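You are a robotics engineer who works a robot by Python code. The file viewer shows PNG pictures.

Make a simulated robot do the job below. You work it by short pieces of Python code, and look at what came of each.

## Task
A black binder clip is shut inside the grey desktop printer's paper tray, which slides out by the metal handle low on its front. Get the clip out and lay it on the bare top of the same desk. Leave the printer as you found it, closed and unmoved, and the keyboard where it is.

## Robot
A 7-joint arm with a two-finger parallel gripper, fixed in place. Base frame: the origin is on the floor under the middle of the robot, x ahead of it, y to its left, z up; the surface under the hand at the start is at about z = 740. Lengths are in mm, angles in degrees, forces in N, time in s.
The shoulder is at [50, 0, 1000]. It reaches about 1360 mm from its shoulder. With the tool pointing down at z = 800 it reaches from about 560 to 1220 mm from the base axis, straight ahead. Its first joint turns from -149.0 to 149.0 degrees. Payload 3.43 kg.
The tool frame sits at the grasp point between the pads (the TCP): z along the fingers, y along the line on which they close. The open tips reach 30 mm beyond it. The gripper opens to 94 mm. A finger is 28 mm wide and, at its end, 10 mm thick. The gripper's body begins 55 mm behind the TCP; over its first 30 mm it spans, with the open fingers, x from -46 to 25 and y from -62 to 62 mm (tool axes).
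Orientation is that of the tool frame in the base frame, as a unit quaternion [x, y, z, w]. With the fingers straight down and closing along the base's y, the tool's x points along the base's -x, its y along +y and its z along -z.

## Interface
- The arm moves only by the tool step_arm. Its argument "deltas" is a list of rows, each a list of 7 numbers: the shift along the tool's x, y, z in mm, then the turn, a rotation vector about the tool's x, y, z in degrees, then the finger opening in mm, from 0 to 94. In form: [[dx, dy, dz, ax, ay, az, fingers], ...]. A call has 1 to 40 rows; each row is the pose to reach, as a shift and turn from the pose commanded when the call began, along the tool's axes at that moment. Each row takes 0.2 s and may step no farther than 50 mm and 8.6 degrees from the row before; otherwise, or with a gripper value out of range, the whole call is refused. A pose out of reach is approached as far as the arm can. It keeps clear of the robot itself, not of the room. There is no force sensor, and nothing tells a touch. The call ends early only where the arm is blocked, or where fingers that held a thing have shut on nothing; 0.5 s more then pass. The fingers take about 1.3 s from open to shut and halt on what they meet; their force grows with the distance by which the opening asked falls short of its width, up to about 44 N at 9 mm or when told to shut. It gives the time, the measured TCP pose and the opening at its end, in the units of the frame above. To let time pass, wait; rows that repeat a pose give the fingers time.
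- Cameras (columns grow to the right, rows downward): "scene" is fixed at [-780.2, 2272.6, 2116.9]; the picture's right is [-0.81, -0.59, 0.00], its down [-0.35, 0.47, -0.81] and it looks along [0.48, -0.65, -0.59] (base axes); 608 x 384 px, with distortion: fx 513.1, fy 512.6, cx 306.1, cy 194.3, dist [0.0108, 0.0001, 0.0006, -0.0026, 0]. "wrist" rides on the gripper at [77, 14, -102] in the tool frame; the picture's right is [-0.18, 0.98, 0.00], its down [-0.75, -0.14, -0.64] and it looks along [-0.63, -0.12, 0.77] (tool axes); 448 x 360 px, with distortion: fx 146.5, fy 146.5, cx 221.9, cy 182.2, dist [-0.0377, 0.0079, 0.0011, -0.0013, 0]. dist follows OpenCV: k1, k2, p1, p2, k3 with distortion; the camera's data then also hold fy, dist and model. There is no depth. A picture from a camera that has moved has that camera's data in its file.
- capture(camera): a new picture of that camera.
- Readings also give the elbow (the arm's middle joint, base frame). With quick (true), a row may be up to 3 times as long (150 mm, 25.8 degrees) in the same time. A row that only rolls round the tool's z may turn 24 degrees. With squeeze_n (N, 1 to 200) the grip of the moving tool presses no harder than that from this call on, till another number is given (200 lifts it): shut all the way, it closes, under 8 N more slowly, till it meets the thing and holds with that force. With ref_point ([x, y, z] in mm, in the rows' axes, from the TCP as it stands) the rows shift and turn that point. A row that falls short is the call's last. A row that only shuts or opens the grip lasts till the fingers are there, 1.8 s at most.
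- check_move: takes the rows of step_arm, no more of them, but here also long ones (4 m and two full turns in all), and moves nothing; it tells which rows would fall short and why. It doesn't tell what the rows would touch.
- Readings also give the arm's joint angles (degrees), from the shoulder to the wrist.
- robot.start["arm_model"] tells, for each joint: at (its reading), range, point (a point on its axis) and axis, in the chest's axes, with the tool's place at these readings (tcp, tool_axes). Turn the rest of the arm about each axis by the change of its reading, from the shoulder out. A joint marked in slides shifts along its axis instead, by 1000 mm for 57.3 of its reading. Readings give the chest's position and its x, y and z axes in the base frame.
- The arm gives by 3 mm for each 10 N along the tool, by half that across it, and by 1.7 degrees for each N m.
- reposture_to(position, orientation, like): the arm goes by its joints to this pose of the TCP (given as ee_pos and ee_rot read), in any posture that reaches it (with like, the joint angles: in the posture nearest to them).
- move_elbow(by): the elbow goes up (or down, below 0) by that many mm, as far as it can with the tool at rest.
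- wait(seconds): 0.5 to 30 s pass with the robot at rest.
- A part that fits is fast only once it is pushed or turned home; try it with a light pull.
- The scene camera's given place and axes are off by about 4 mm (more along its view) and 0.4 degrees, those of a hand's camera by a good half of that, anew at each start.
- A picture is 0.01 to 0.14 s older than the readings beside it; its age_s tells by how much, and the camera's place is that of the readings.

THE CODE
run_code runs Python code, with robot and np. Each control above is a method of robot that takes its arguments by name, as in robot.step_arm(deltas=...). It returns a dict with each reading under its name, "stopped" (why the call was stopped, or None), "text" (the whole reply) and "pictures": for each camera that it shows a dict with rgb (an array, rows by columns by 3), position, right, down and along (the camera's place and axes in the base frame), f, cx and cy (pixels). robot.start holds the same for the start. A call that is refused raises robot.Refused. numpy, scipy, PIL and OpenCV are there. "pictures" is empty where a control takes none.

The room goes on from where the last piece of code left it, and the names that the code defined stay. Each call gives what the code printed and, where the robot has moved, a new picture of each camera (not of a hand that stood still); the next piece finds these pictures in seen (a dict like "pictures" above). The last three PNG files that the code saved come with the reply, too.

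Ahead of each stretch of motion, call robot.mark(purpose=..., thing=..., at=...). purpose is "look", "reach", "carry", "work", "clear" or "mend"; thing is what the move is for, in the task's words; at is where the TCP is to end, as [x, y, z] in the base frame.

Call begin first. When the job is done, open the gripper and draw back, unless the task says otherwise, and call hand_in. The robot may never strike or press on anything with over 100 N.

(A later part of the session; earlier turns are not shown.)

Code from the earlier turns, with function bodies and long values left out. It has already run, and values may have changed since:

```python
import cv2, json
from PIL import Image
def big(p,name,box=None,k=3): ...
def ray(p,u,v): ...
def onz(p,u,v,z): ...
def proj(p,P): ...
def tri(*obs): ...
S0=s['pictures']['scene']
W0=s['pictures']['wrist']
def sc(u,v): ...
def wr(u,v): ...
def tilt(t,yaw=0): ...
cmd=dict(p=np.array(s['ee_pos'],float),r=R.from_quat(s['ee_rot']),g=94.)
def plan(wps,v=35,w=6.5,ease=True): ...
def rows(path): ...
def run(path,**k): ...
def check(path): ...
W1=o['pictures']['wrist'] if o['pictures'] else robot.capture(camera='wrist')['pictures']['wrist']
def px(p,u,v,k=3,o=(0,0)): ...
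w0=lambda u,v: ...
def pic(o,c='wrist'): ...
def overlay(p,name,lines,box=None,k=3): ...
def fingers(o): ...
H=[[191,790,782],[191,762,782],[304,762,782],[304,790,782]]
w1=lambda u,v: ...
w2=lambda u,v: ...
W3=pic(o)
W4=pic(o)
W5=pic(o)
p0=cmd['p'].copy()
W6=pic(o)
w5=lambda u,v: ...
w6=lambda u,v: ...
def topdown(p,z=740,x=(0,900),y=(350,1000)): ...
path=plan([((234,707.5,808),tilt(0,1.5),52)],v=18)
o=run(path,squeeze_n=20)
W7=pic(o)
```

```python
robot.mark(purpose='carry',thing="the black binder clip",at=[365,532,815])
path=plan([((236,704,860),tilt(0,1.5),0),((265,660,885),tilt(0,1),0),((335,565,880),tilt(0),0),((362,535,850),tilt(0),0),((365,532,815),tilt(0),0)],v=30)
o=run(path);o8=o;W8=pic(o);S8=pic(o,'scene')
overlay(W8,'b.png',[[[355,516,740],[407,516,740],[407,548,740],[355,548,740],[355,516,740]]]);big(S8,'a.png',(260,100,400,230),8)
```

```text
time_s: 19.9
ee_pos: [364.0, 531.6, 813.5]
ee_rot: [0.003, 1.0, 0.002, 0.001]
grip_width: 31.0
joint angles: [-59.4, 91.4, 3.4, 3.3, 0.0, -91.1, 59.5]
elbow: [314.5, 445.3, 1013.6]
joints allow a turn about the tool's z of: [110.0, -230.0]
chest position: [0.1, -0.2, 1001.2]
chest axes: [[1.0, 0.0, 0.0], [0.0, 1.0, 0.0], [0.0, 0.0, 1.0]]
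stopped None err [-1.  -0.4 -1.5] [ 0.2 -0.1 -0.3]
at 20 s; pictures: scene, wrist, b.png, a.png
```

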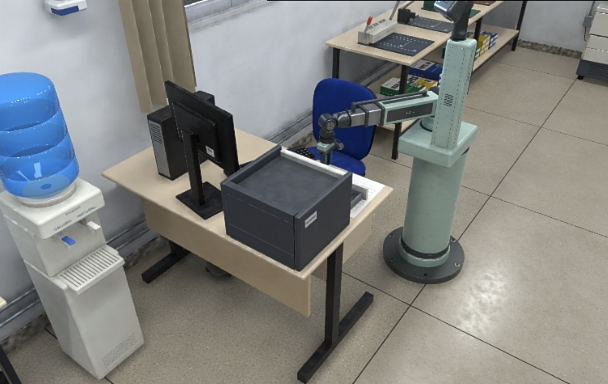

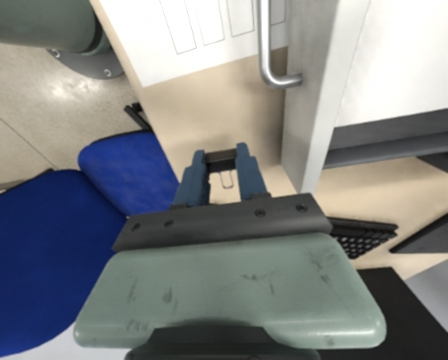

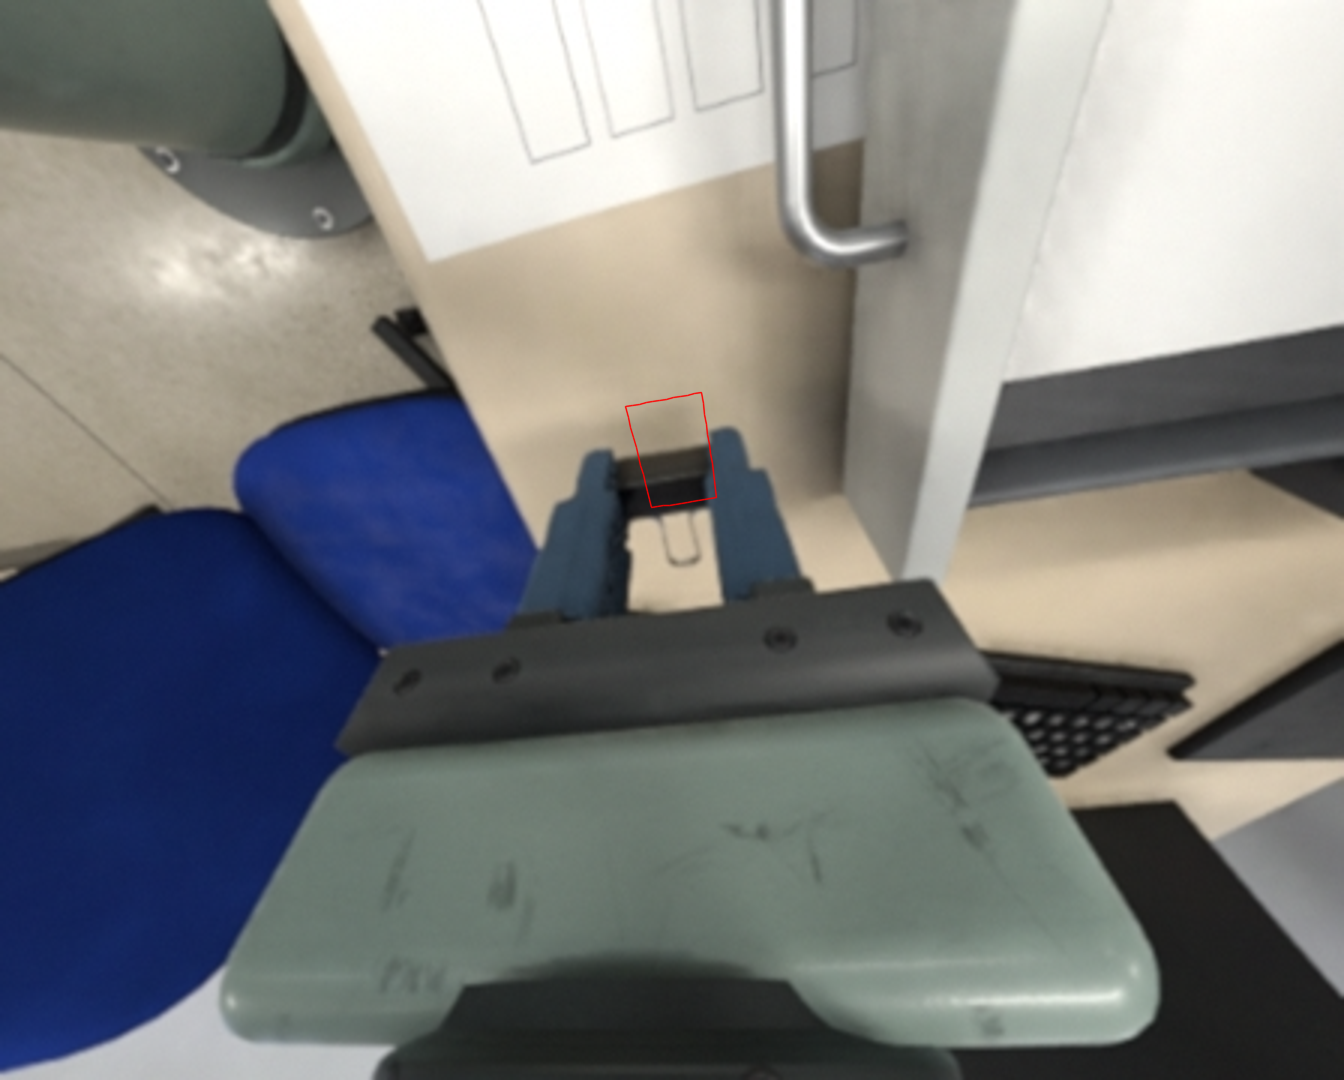

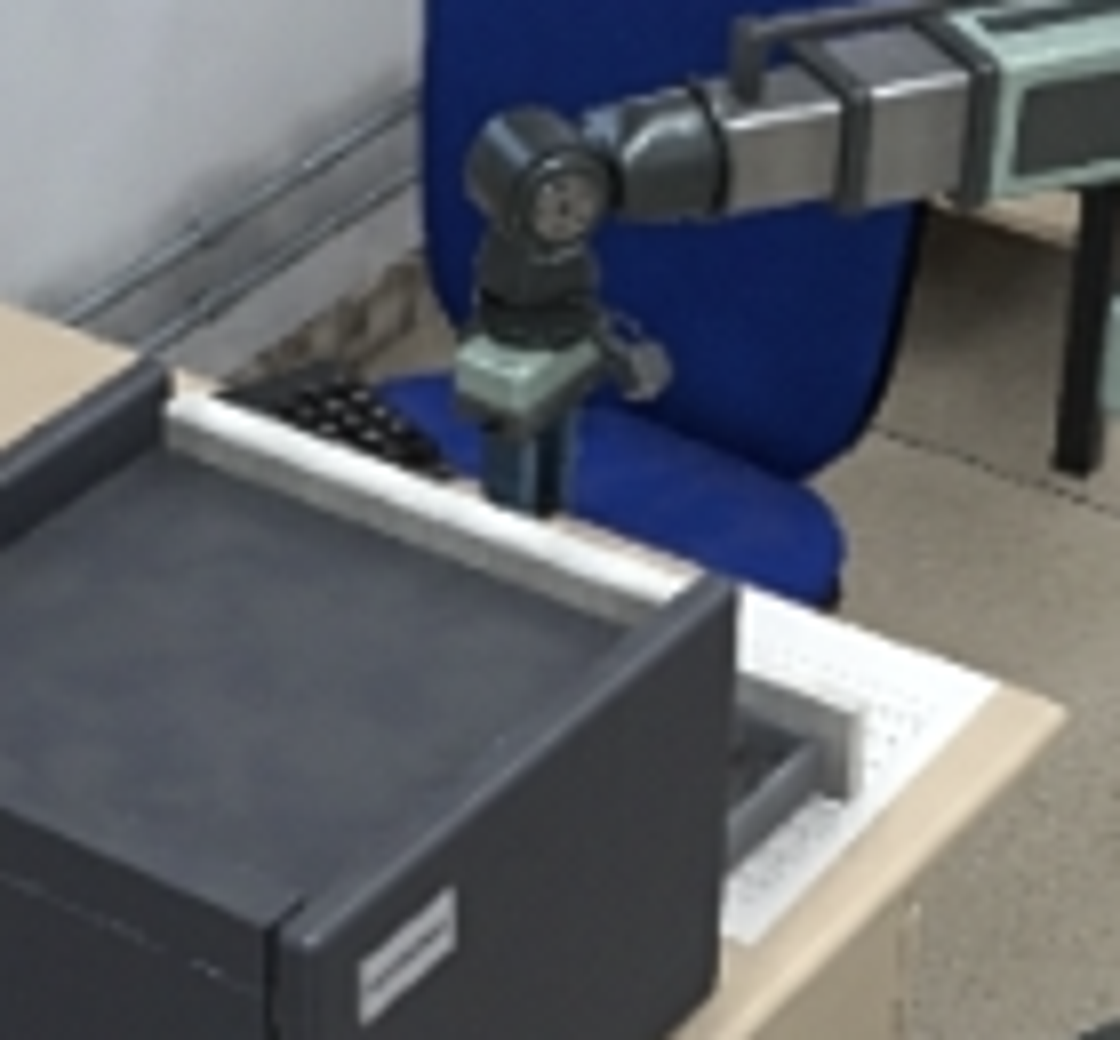

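```python
X,e=tri(px(W8,429,262),px(W6,315,538),px(W4,238,739),px(W1,22,738));print('paper corner',X,e)
print('handle bar',onz(*px(W8,793,100),781),onz(*px(W8,905,238),781))
zd=float(np.clip((X[2]+740)/2,738,742))
robot.mark(purpose='carry',thing="the black binder clip",at=[365,532,zd+33])
o=run(plan([((365,532,zd+33),tilt(0),0)],v=14));o9=o;W9=pic(o)
overlay(W9,'a.png',[],(160,100,280,220),9)
```

```text
paper corner [293.  461.5 733.6] [2.3 1.5 1.  1.6]
handle bar [277.3 577.  781. ] [308.5 605.2 781. ]
time_s: 21.4
ee_pos: [364.8, 529.8, 771.6]
ee_rot: [0.0, 1.0, 0.001, -0.002]
grip_width: 31.0
joint angles: [-59.3, 87.3, 3.4, 3.3, 0.1, -87.3, 59.2]
elbow: [314.2, 443.1, 976.4]
joints allow a turn about the tool's z of: [110.0, -230.0]
chest position: [0.1, -0.2, 1001.2]
chest axes: [[1.0, 0.0, 0.0], [0.0, 1.0, 0.0], [0.0, 0.0, 1.0]]
stopped None err [-0.2 -2.2  0.6] [0.1 0.2 0. ]
at 21 s; pictures: scene, wrist, a.png
```

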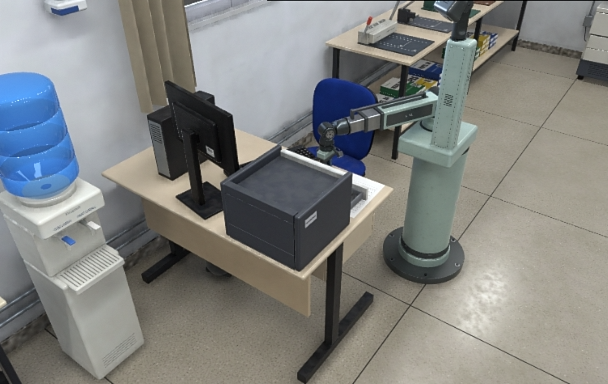

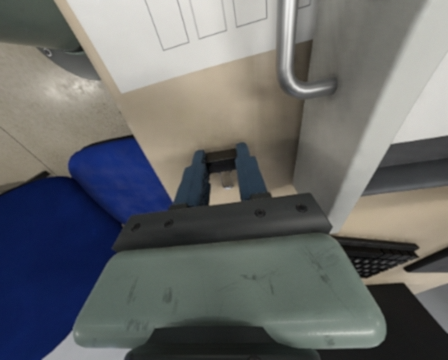

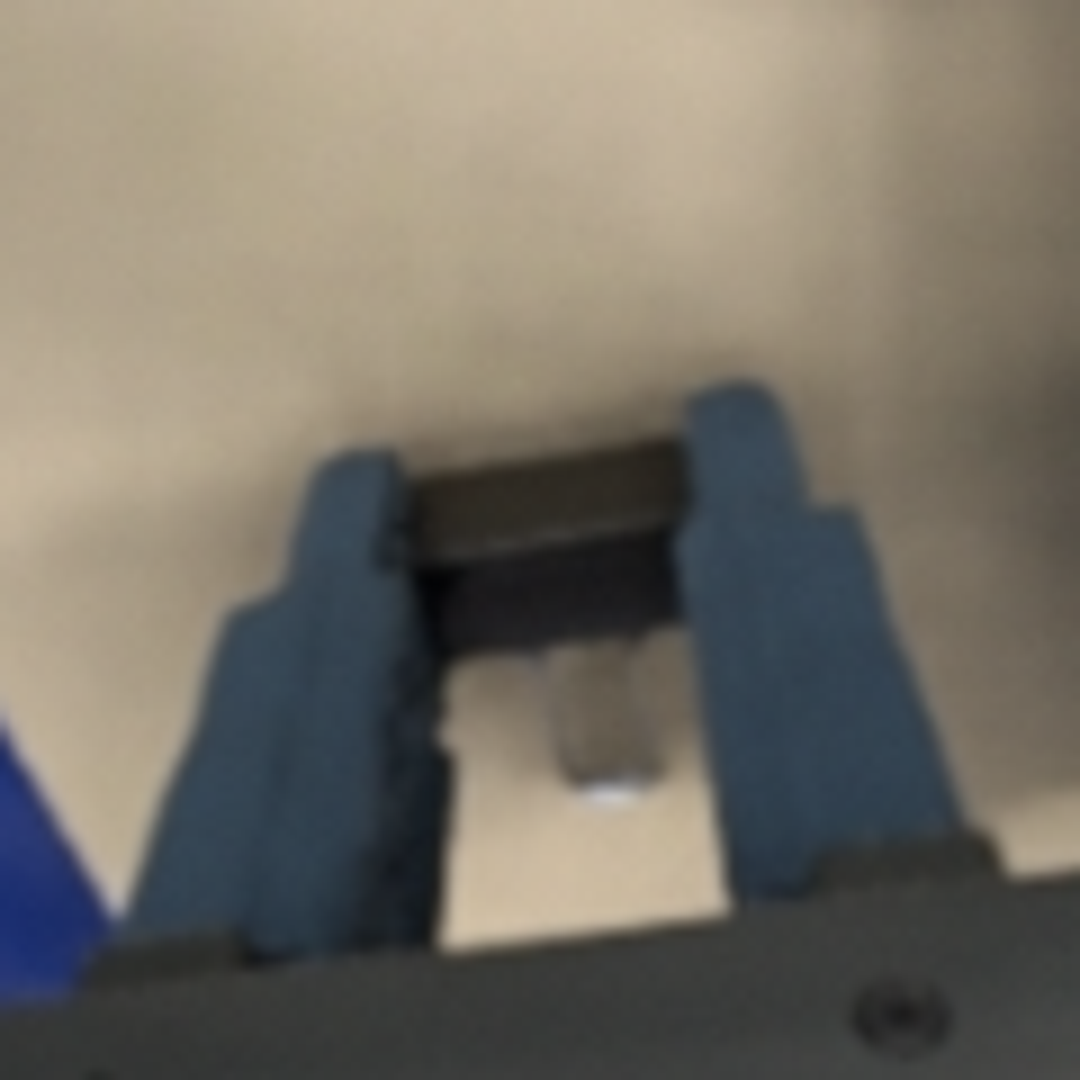

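```python
big(W9,'b.png',None,3)
g8=cv2.cvtColor(W8['rgb'],cv2.COLOR_RGB2GRAY).astype(np.float32);g9=cv2.cvtColor(W9['rgb'],cv2.COLOR_RGB2GRAY).astype(np.float32)
X,Y=np.meshgrid(np.arange(250,305,.5),np.arange(462,570,.5))
for z in range(728,748,2):
    P=np.c_[X.ravel(),Y.ravel(),np.full(X.size,z)];ims=[]
    for p,g in((W8,g8),(W9,g9)):
        uv=proj(p,P).astype(np.float32);a=cv2.remap(g,uv[:,0].reshape(X.shape),uv[:,1].reshape(X.shape),cv2.INTER_CUBIC,borderMode=cv2.BORDER_REPLICATE);ims.append(a-cv2.GaussianBlur(a,(0,0),8))
    m=cv2.matchTemplate(ims[0],ims[1][8:-8,8:-8],cv2.TM_CCOEFF_NORMED)
    print(z,round(float(m[8,8]),3),round(float(m.max()),3),(np.array(np.unravel_index(m.argmax(),m.shape))-8)/2)
for z in (734,737,740): print(z,onz(W9,121,94,z),onz(*px(W8,429,262),z),onz(*px(W6,315,538),z),onz(*px(W4,238,739),z),onz(*px(W1,22,738),z),np.linalg.norm(onz(*px(W1,22,738),z)-onz(*px(W1,622,426),z)))
```

```text
728 0.587 0.945 [1. 1.]
730 0.611 0.942 [0.5 1. ]
732 0.636 0.943 [0.5 1. ]
734 0.659 0.94 [0.5 1. ]
736 0.682 0.932 [0.5 1. ]
738 0.703 0.921 [0.5 0.5]
740 0.722 0.92 [0.5 0.5]
742 0.74 0.912 [0.5 0.5]
744 0.756 0.9 [0.5 0.5]
746 0.764 0.878 [0.5 0.5]
734 [291.4 458.7 734. ] [291.7 459.6 734. ] [291.4 463.9 734. ] [293.9 461.5 734. ] [293.9 463.  734. ] 300.1666679942878
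737 [291.3 460.6 737. ] [291.6 461.  737. ] [289.6 467.4 737. ] [291.6 463.8 737. ] [292.4 465.4 737. ] 296.37987235096205
740 [291.2 462.4 740. ] [291.5 462.4 740. ] [287.8 470.9 740. ] [289.3 466.1 740. ] [290.9 467.9 740. ] 292.59307670763627
at 21 s; pictures: b.png
```

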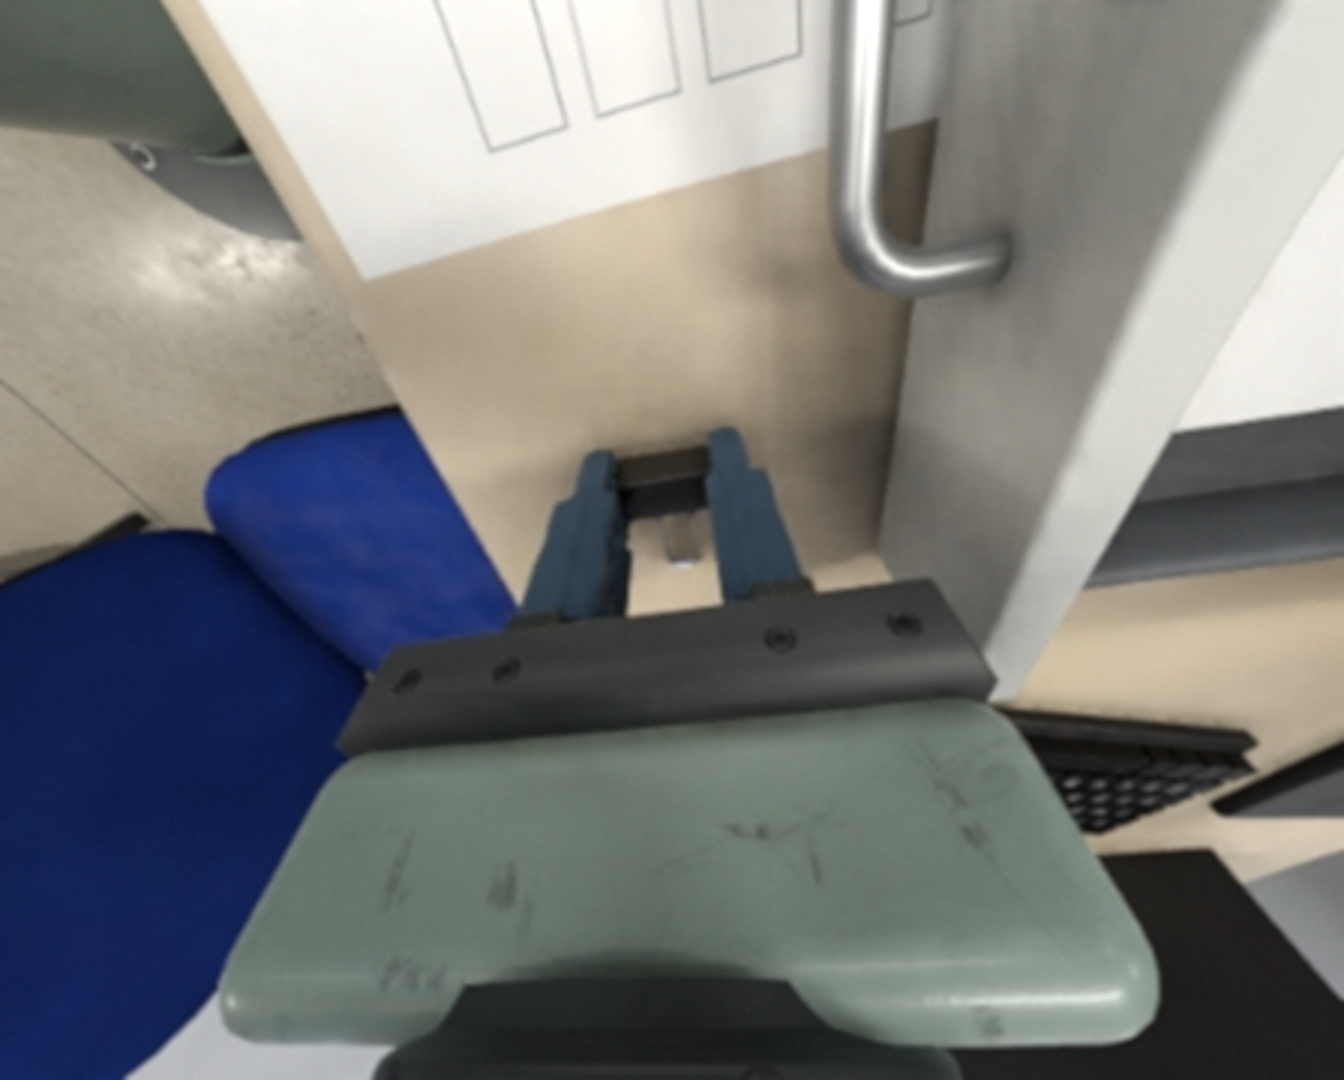

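```python
robot.mark(purpose='clear',thing="the black binder clip",at=[365,532,zd+33])
o=run([(cmd['p'].copy(),tilt(0),48)])
path=plan([((364,532,812),tilt(0),48),((335,539,838),tilt(7),38),((270,553,840),tilt(20),26),((247,559,826),tilt(25),24)],v=26)
check(path)
robot.mark(purpose='reach',thing="the paper tray's metal handle",at=[247,559,826])
o=run(path);o10=o;W10=pic(o)
H2=np.array(H)+[0,-185.5,-1]
overlay(W10,'b.png',[H2]+fingers(o),(140,50,300,230),7)
```

```text
time_s: 22.2
ee_pos: [364.9, 529.8, 771.7]
ee_rot: [0.0, 1.0, 0.001, -0.001]
grip_width: 48.2
joint angles: [-59.3, 87.3, 3.4, 3.3, 0.1, -87.3, 59.2]
elbow: [314.2, 443.1, 976.4]
joints allow a turn about the tool's z of: [110.0, -230.0]
chest position: [0.1, -0.2, 1001.2]
chest axes: [[1.0, 0.0, 0.0], [0.0, 1.0, 0.0], [0.0, 0.0, 1.0]]
stopped None err [-0.1 -2.2  0.7] [0.1 0.1 0. ]
every row is in reach
time_s: 24.4
ee_pos: [245.8, 557.5, 825.4]
ee_rot: [0.001, 0.977, 0.215, -0.001]
grip_width: 24.6
joint angles: [-67.5, 90.8, 0.4, 0.3, 10.0, -67.8, 65.8]
elbow: [209.2, 381.7, 1005.6]
joints allow a turn about the tool's z of: [100.0, -230.0]
chest position: [0.1, -0.2, 1001.2]
chest axes: [[1.0, 0.0, 0.0], [0.0, 1.0, 0.0], [0.0, 0.0, 1.0]]
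stopped None err [-1.2 -1.5 -0.6] [-0.2  0.1 -0.1]
at 24 s; pictures: scene, wrist, b.png
```

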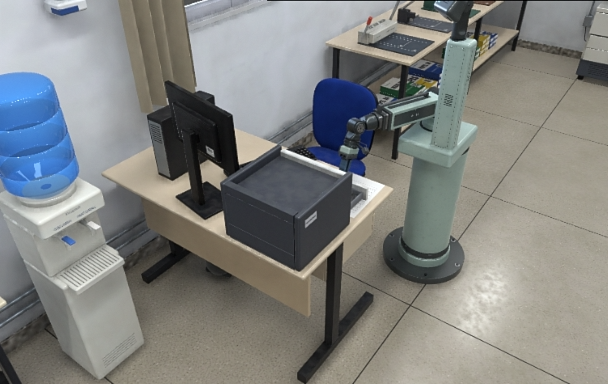

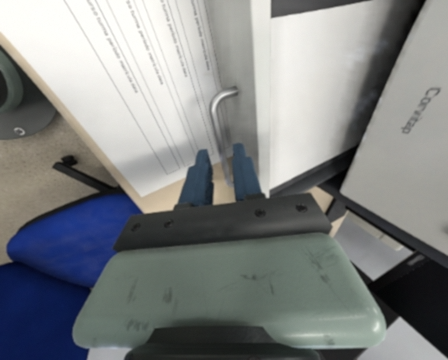

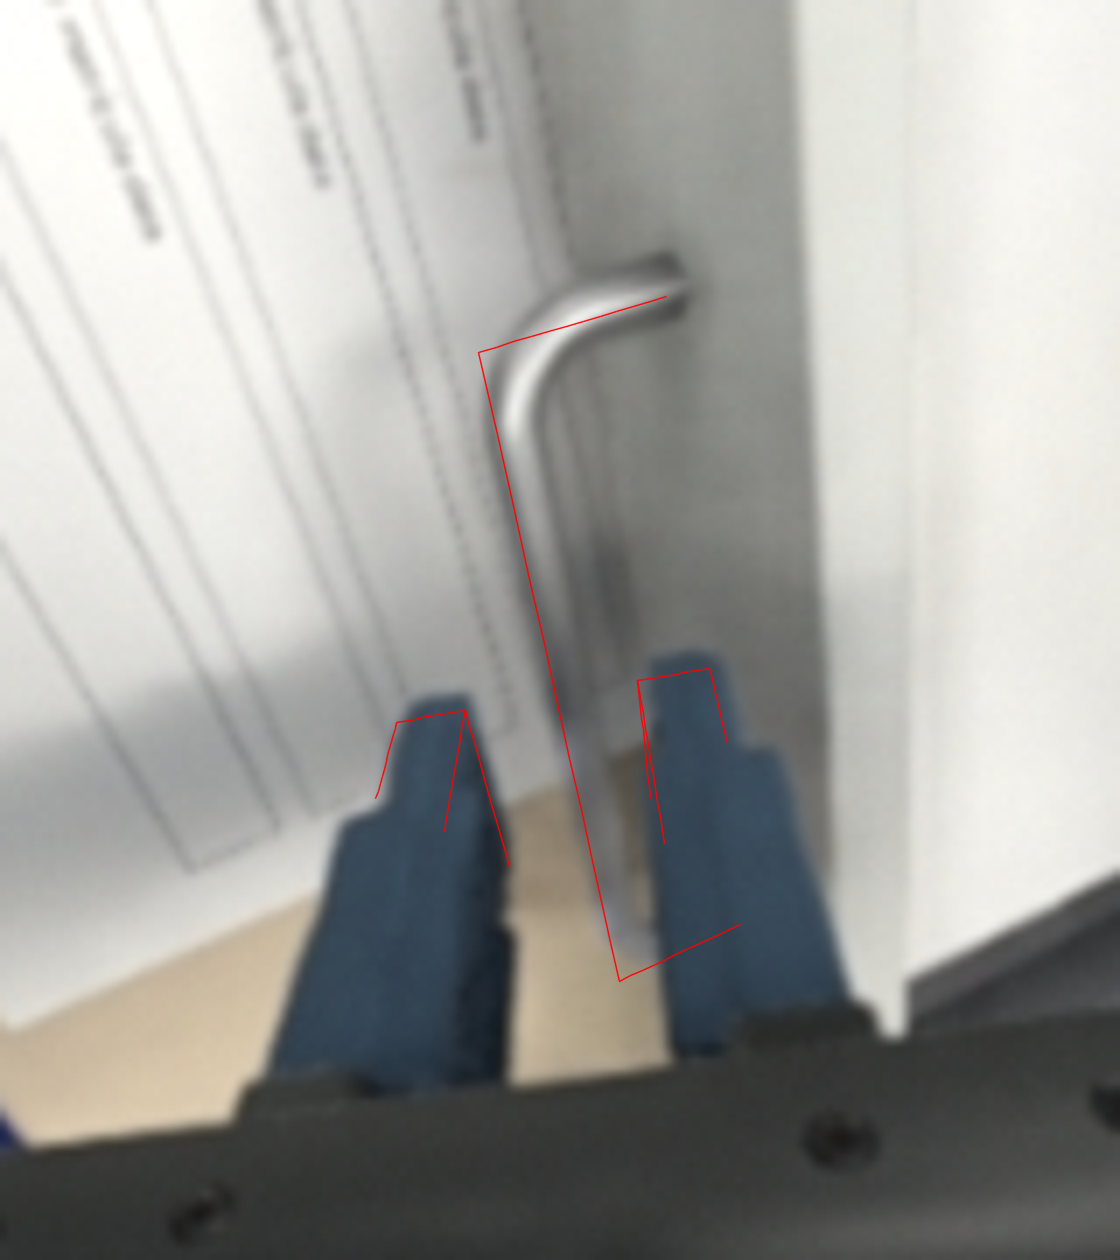

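```python
robot.mark(purpose='reach',thing="the paper tray's metal handle",at=[247,568,798])
path=plan([((247,568,798),tilt(30),24)],v=18)
path.append((path[-1][0],path[-1][1],0))
o=run(path,squeeze_n=200)
if o['stopped'] is None and 6<o['grip_width']<11:
    robot.mark(purpose='work',thing="the paper tray, pushed shut by its metal handle",at=[247,753,798])
    path=plan([((247,730,798),tilt(30),0)],v=18)[:-2]
    y=path[-1][0][1]
    for yy in (y+14,739,746,750.5,753): path.append((np.array([247,yy,798.]),tilt(30),0))
    print([round(a[0][1]) for a in path])
    o=run(path)
o11=o;W11=pic(o)
big(np.hstack([W3['rgb'][:240,140:360],W11['rgb'][:240,140:360]]),'b.png',None,4)
```

```text
time_s: 26.5
ee_pos: [246.9, 566.7, 798.9]
ee_rot: [0.001, 0.966, 0.259, 0.0]
grip_width: 8.6
joint angles: [-67.2, 86.7, 0.2, 0.2, 12.9, -59.3, 63.4]
elbow: [204.4, 374.3, 976.9]
joints allow a turn about the tool's z of: [110.0, -230.0]
chest position: [0.1, -0.2, 1001.2]
chest axes: [[1.0, 0.0, 0.0], [0.0, 1.0, 0.0], [0.0, 0.0, 1.0]]
stopped None err [-0.1 -1.3  0.9] [ 0.   0.  -0.1]
[574, 587, 605, 623, 640, 658, 675, 693, 711, 725, 739, 746, 750, 753]
time_s: 29.8
ee_pos: [247.1, 751.9, 797.6]
ee_rot: [0.001, 0.966, 0.258, 0.002]
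grip_width: 8.5
joint angles: [-73.3, 87.6, 5.2, 5.2, 9.4, -59.1, 70.6]
elbow: [218.7, 554.1, 974.7]
joints allow a turn about the tool's z of: [100.0, -240.0]
chest position: [0.1, -0.3, 1001.2]
chest axes: [[1.0, 0.0, 0.0], [0.0, 1.0, 0.0001], [0.0, -0.0001, 1.0]]
stopped None err [ 0.1 -1.1 -0.4] [-0.1 -0.2 -0.2]
at 30 s; pictures: scene, wrist, b.png
```

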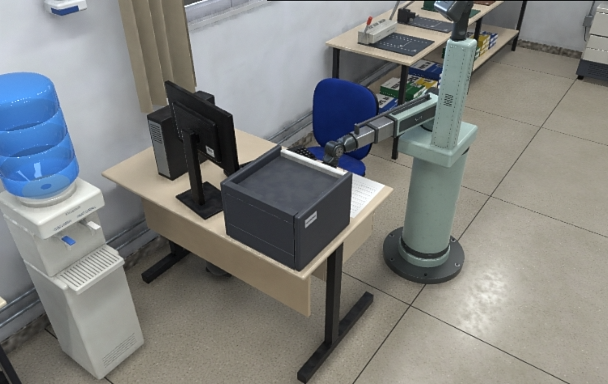

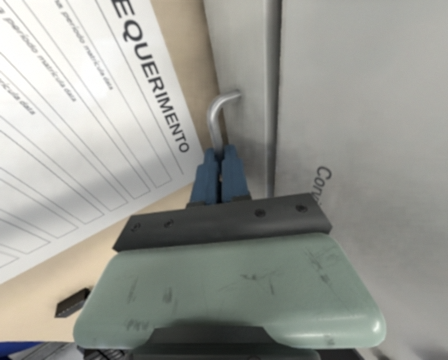

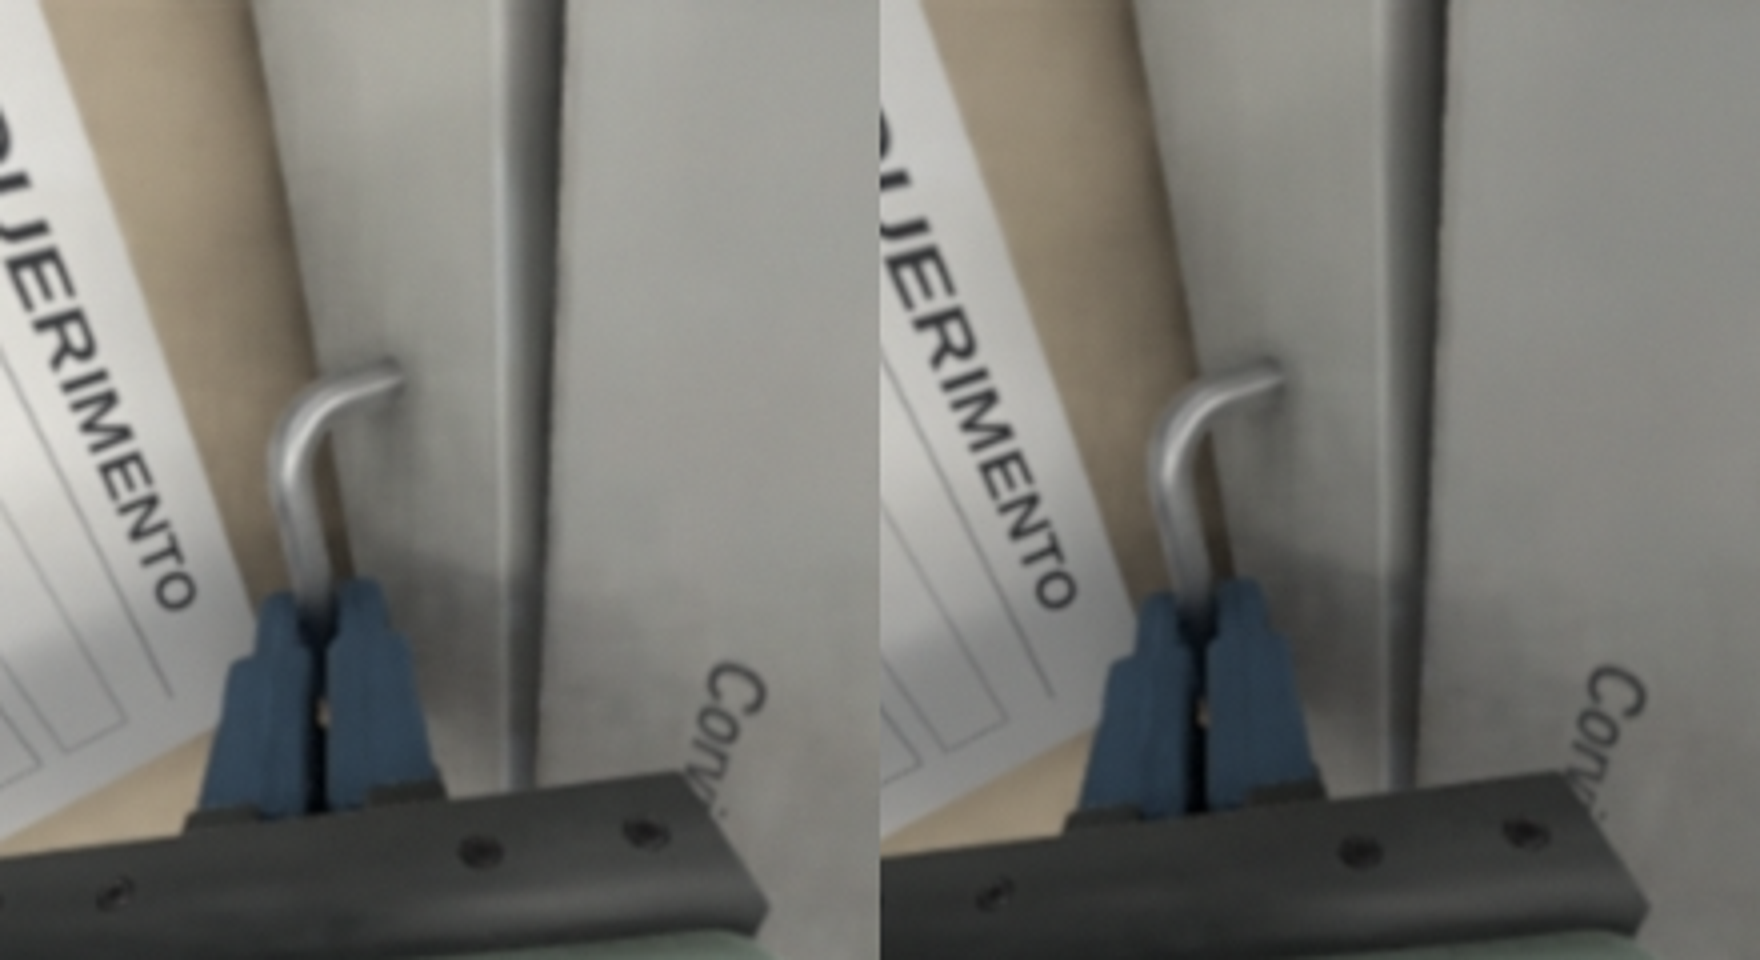

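```python
robot.mark(purpose='clear',thing="the paper tray's metal handle",at=[247,630,960])
o=run([(np.array([247,752,798.]),tilt(30),22)])
path=plan([((247,734,829),tilt(30),22),((247,695,890),tilt(20),55),((247,630,960),tilt(0),94)],v=30)
o=run(path);W12=pic(o);S12=pic(o,'scene')
overlay(W12,'b.png',[H])
big(np.hstack([S0['rgb'][70:290,150:400],S12['rgb'][70:290,150:400]]),'a.png',None,3.5)
```

```text
time_s: 30.4
ee_pos: [247.7, 750.5, 796.8]
ee_rot: [0.001, 0.966, 0.258, 0.002]
grip_width: 22.4
joint angles: [-73.3, 87.5, 5.2, 5.2, 9.4, -59.0, 70.6]
elbow: [218.7, 554.1, 974.7]
joints allow a turn about the tool's z of: [100.0, -240.0]
chest position: [0.1, -0.2, 1001.2]
chest axes: [[1.0, 0.0, 0.0], [0.0, 1.0, 0.0], [0.0, 0.0, 1.0]]
stopped None err [ 0.7 -1.5 -1.2] [-0.1 -0.2 -0.2]
time_s: 32.6
ee_pos: [245.8, 630.0, 958.8]
ee_rot: [0.001, 1.0, 0.002, 0.002]
grip_width: 94.1
joint angles: [-72.7, 103.5, 5.1, 5.1, -0.1, -103.4, 72.8]
elbow: [218.8, 534.1, 1136.9]
joints allow a turn about the tool's z of: [100.0, -240.0]
chest position: [0.1, -0.2, 1001.2]
chest axes: [[1.0, 0.0, 0.0], [0.0, 1.0, 0.0], [0.0, 0.0, 1.0]]
stopped None err [-1.2  0.  -1.2] [ 0.2 -0.2 -0.1]
at 33 s; pictures: scene, wrist, b.png, a.png
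```

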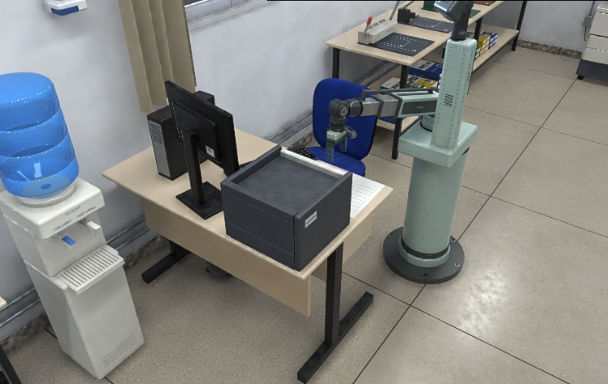

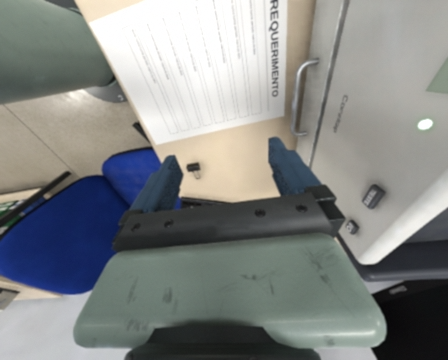

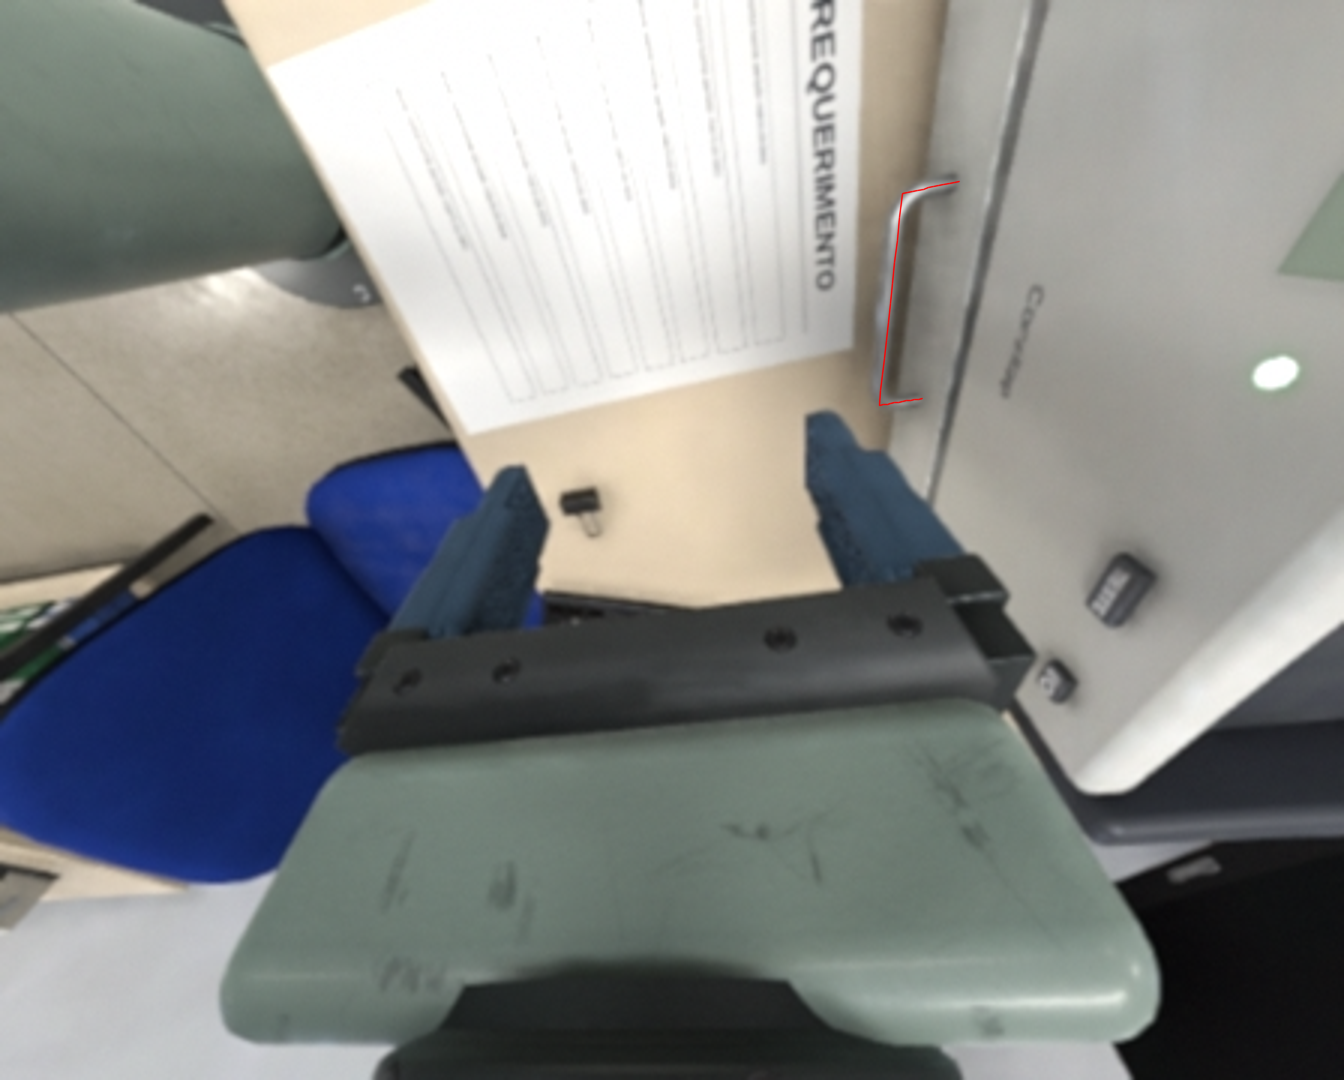

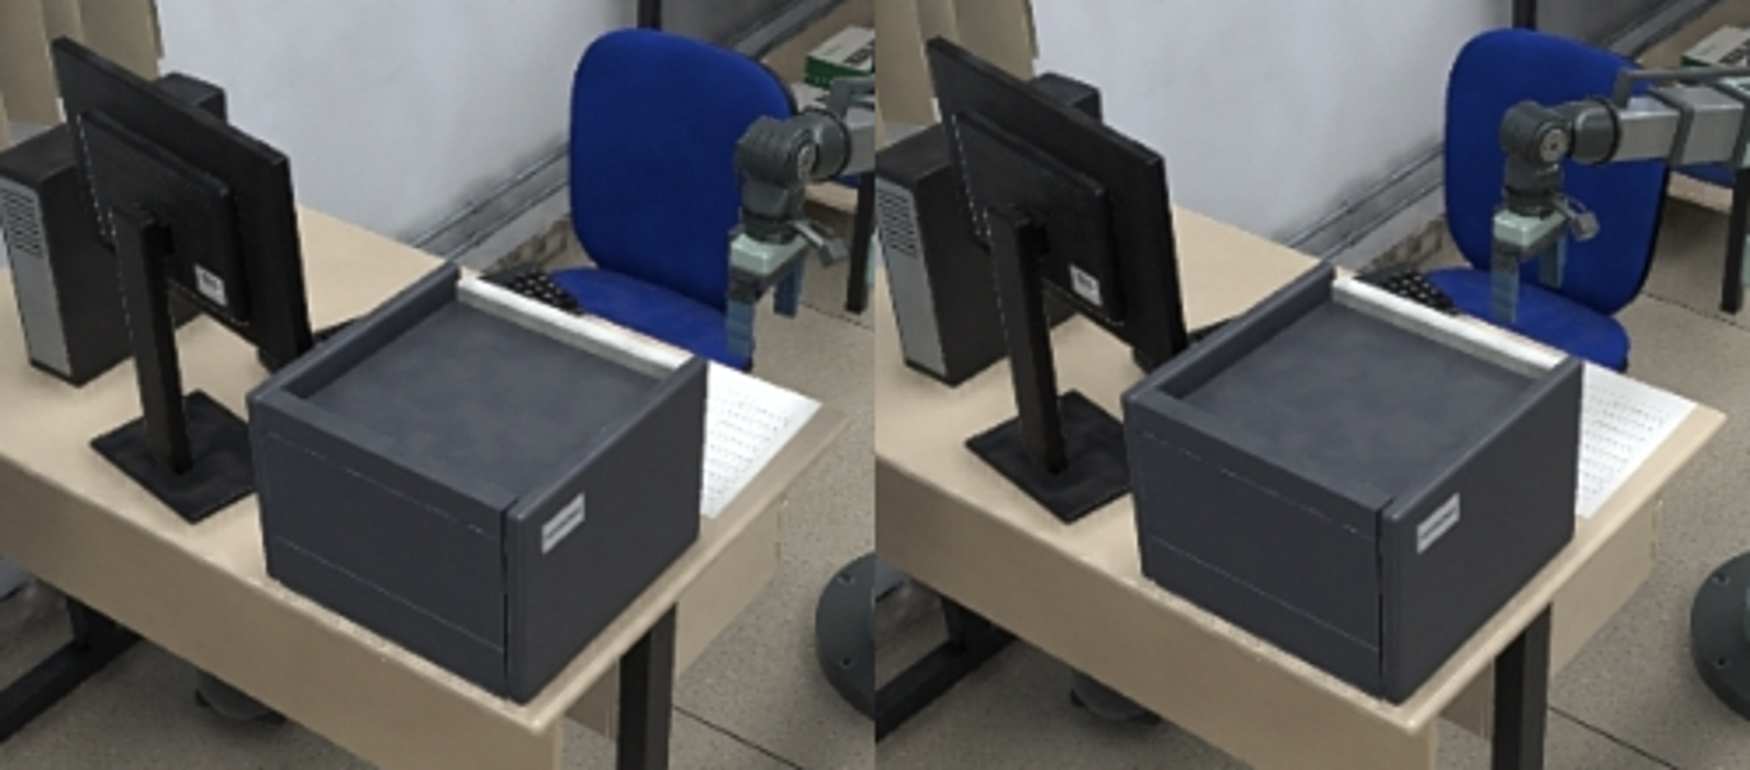

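Request:
hand_in()

```text
Handed in.
```

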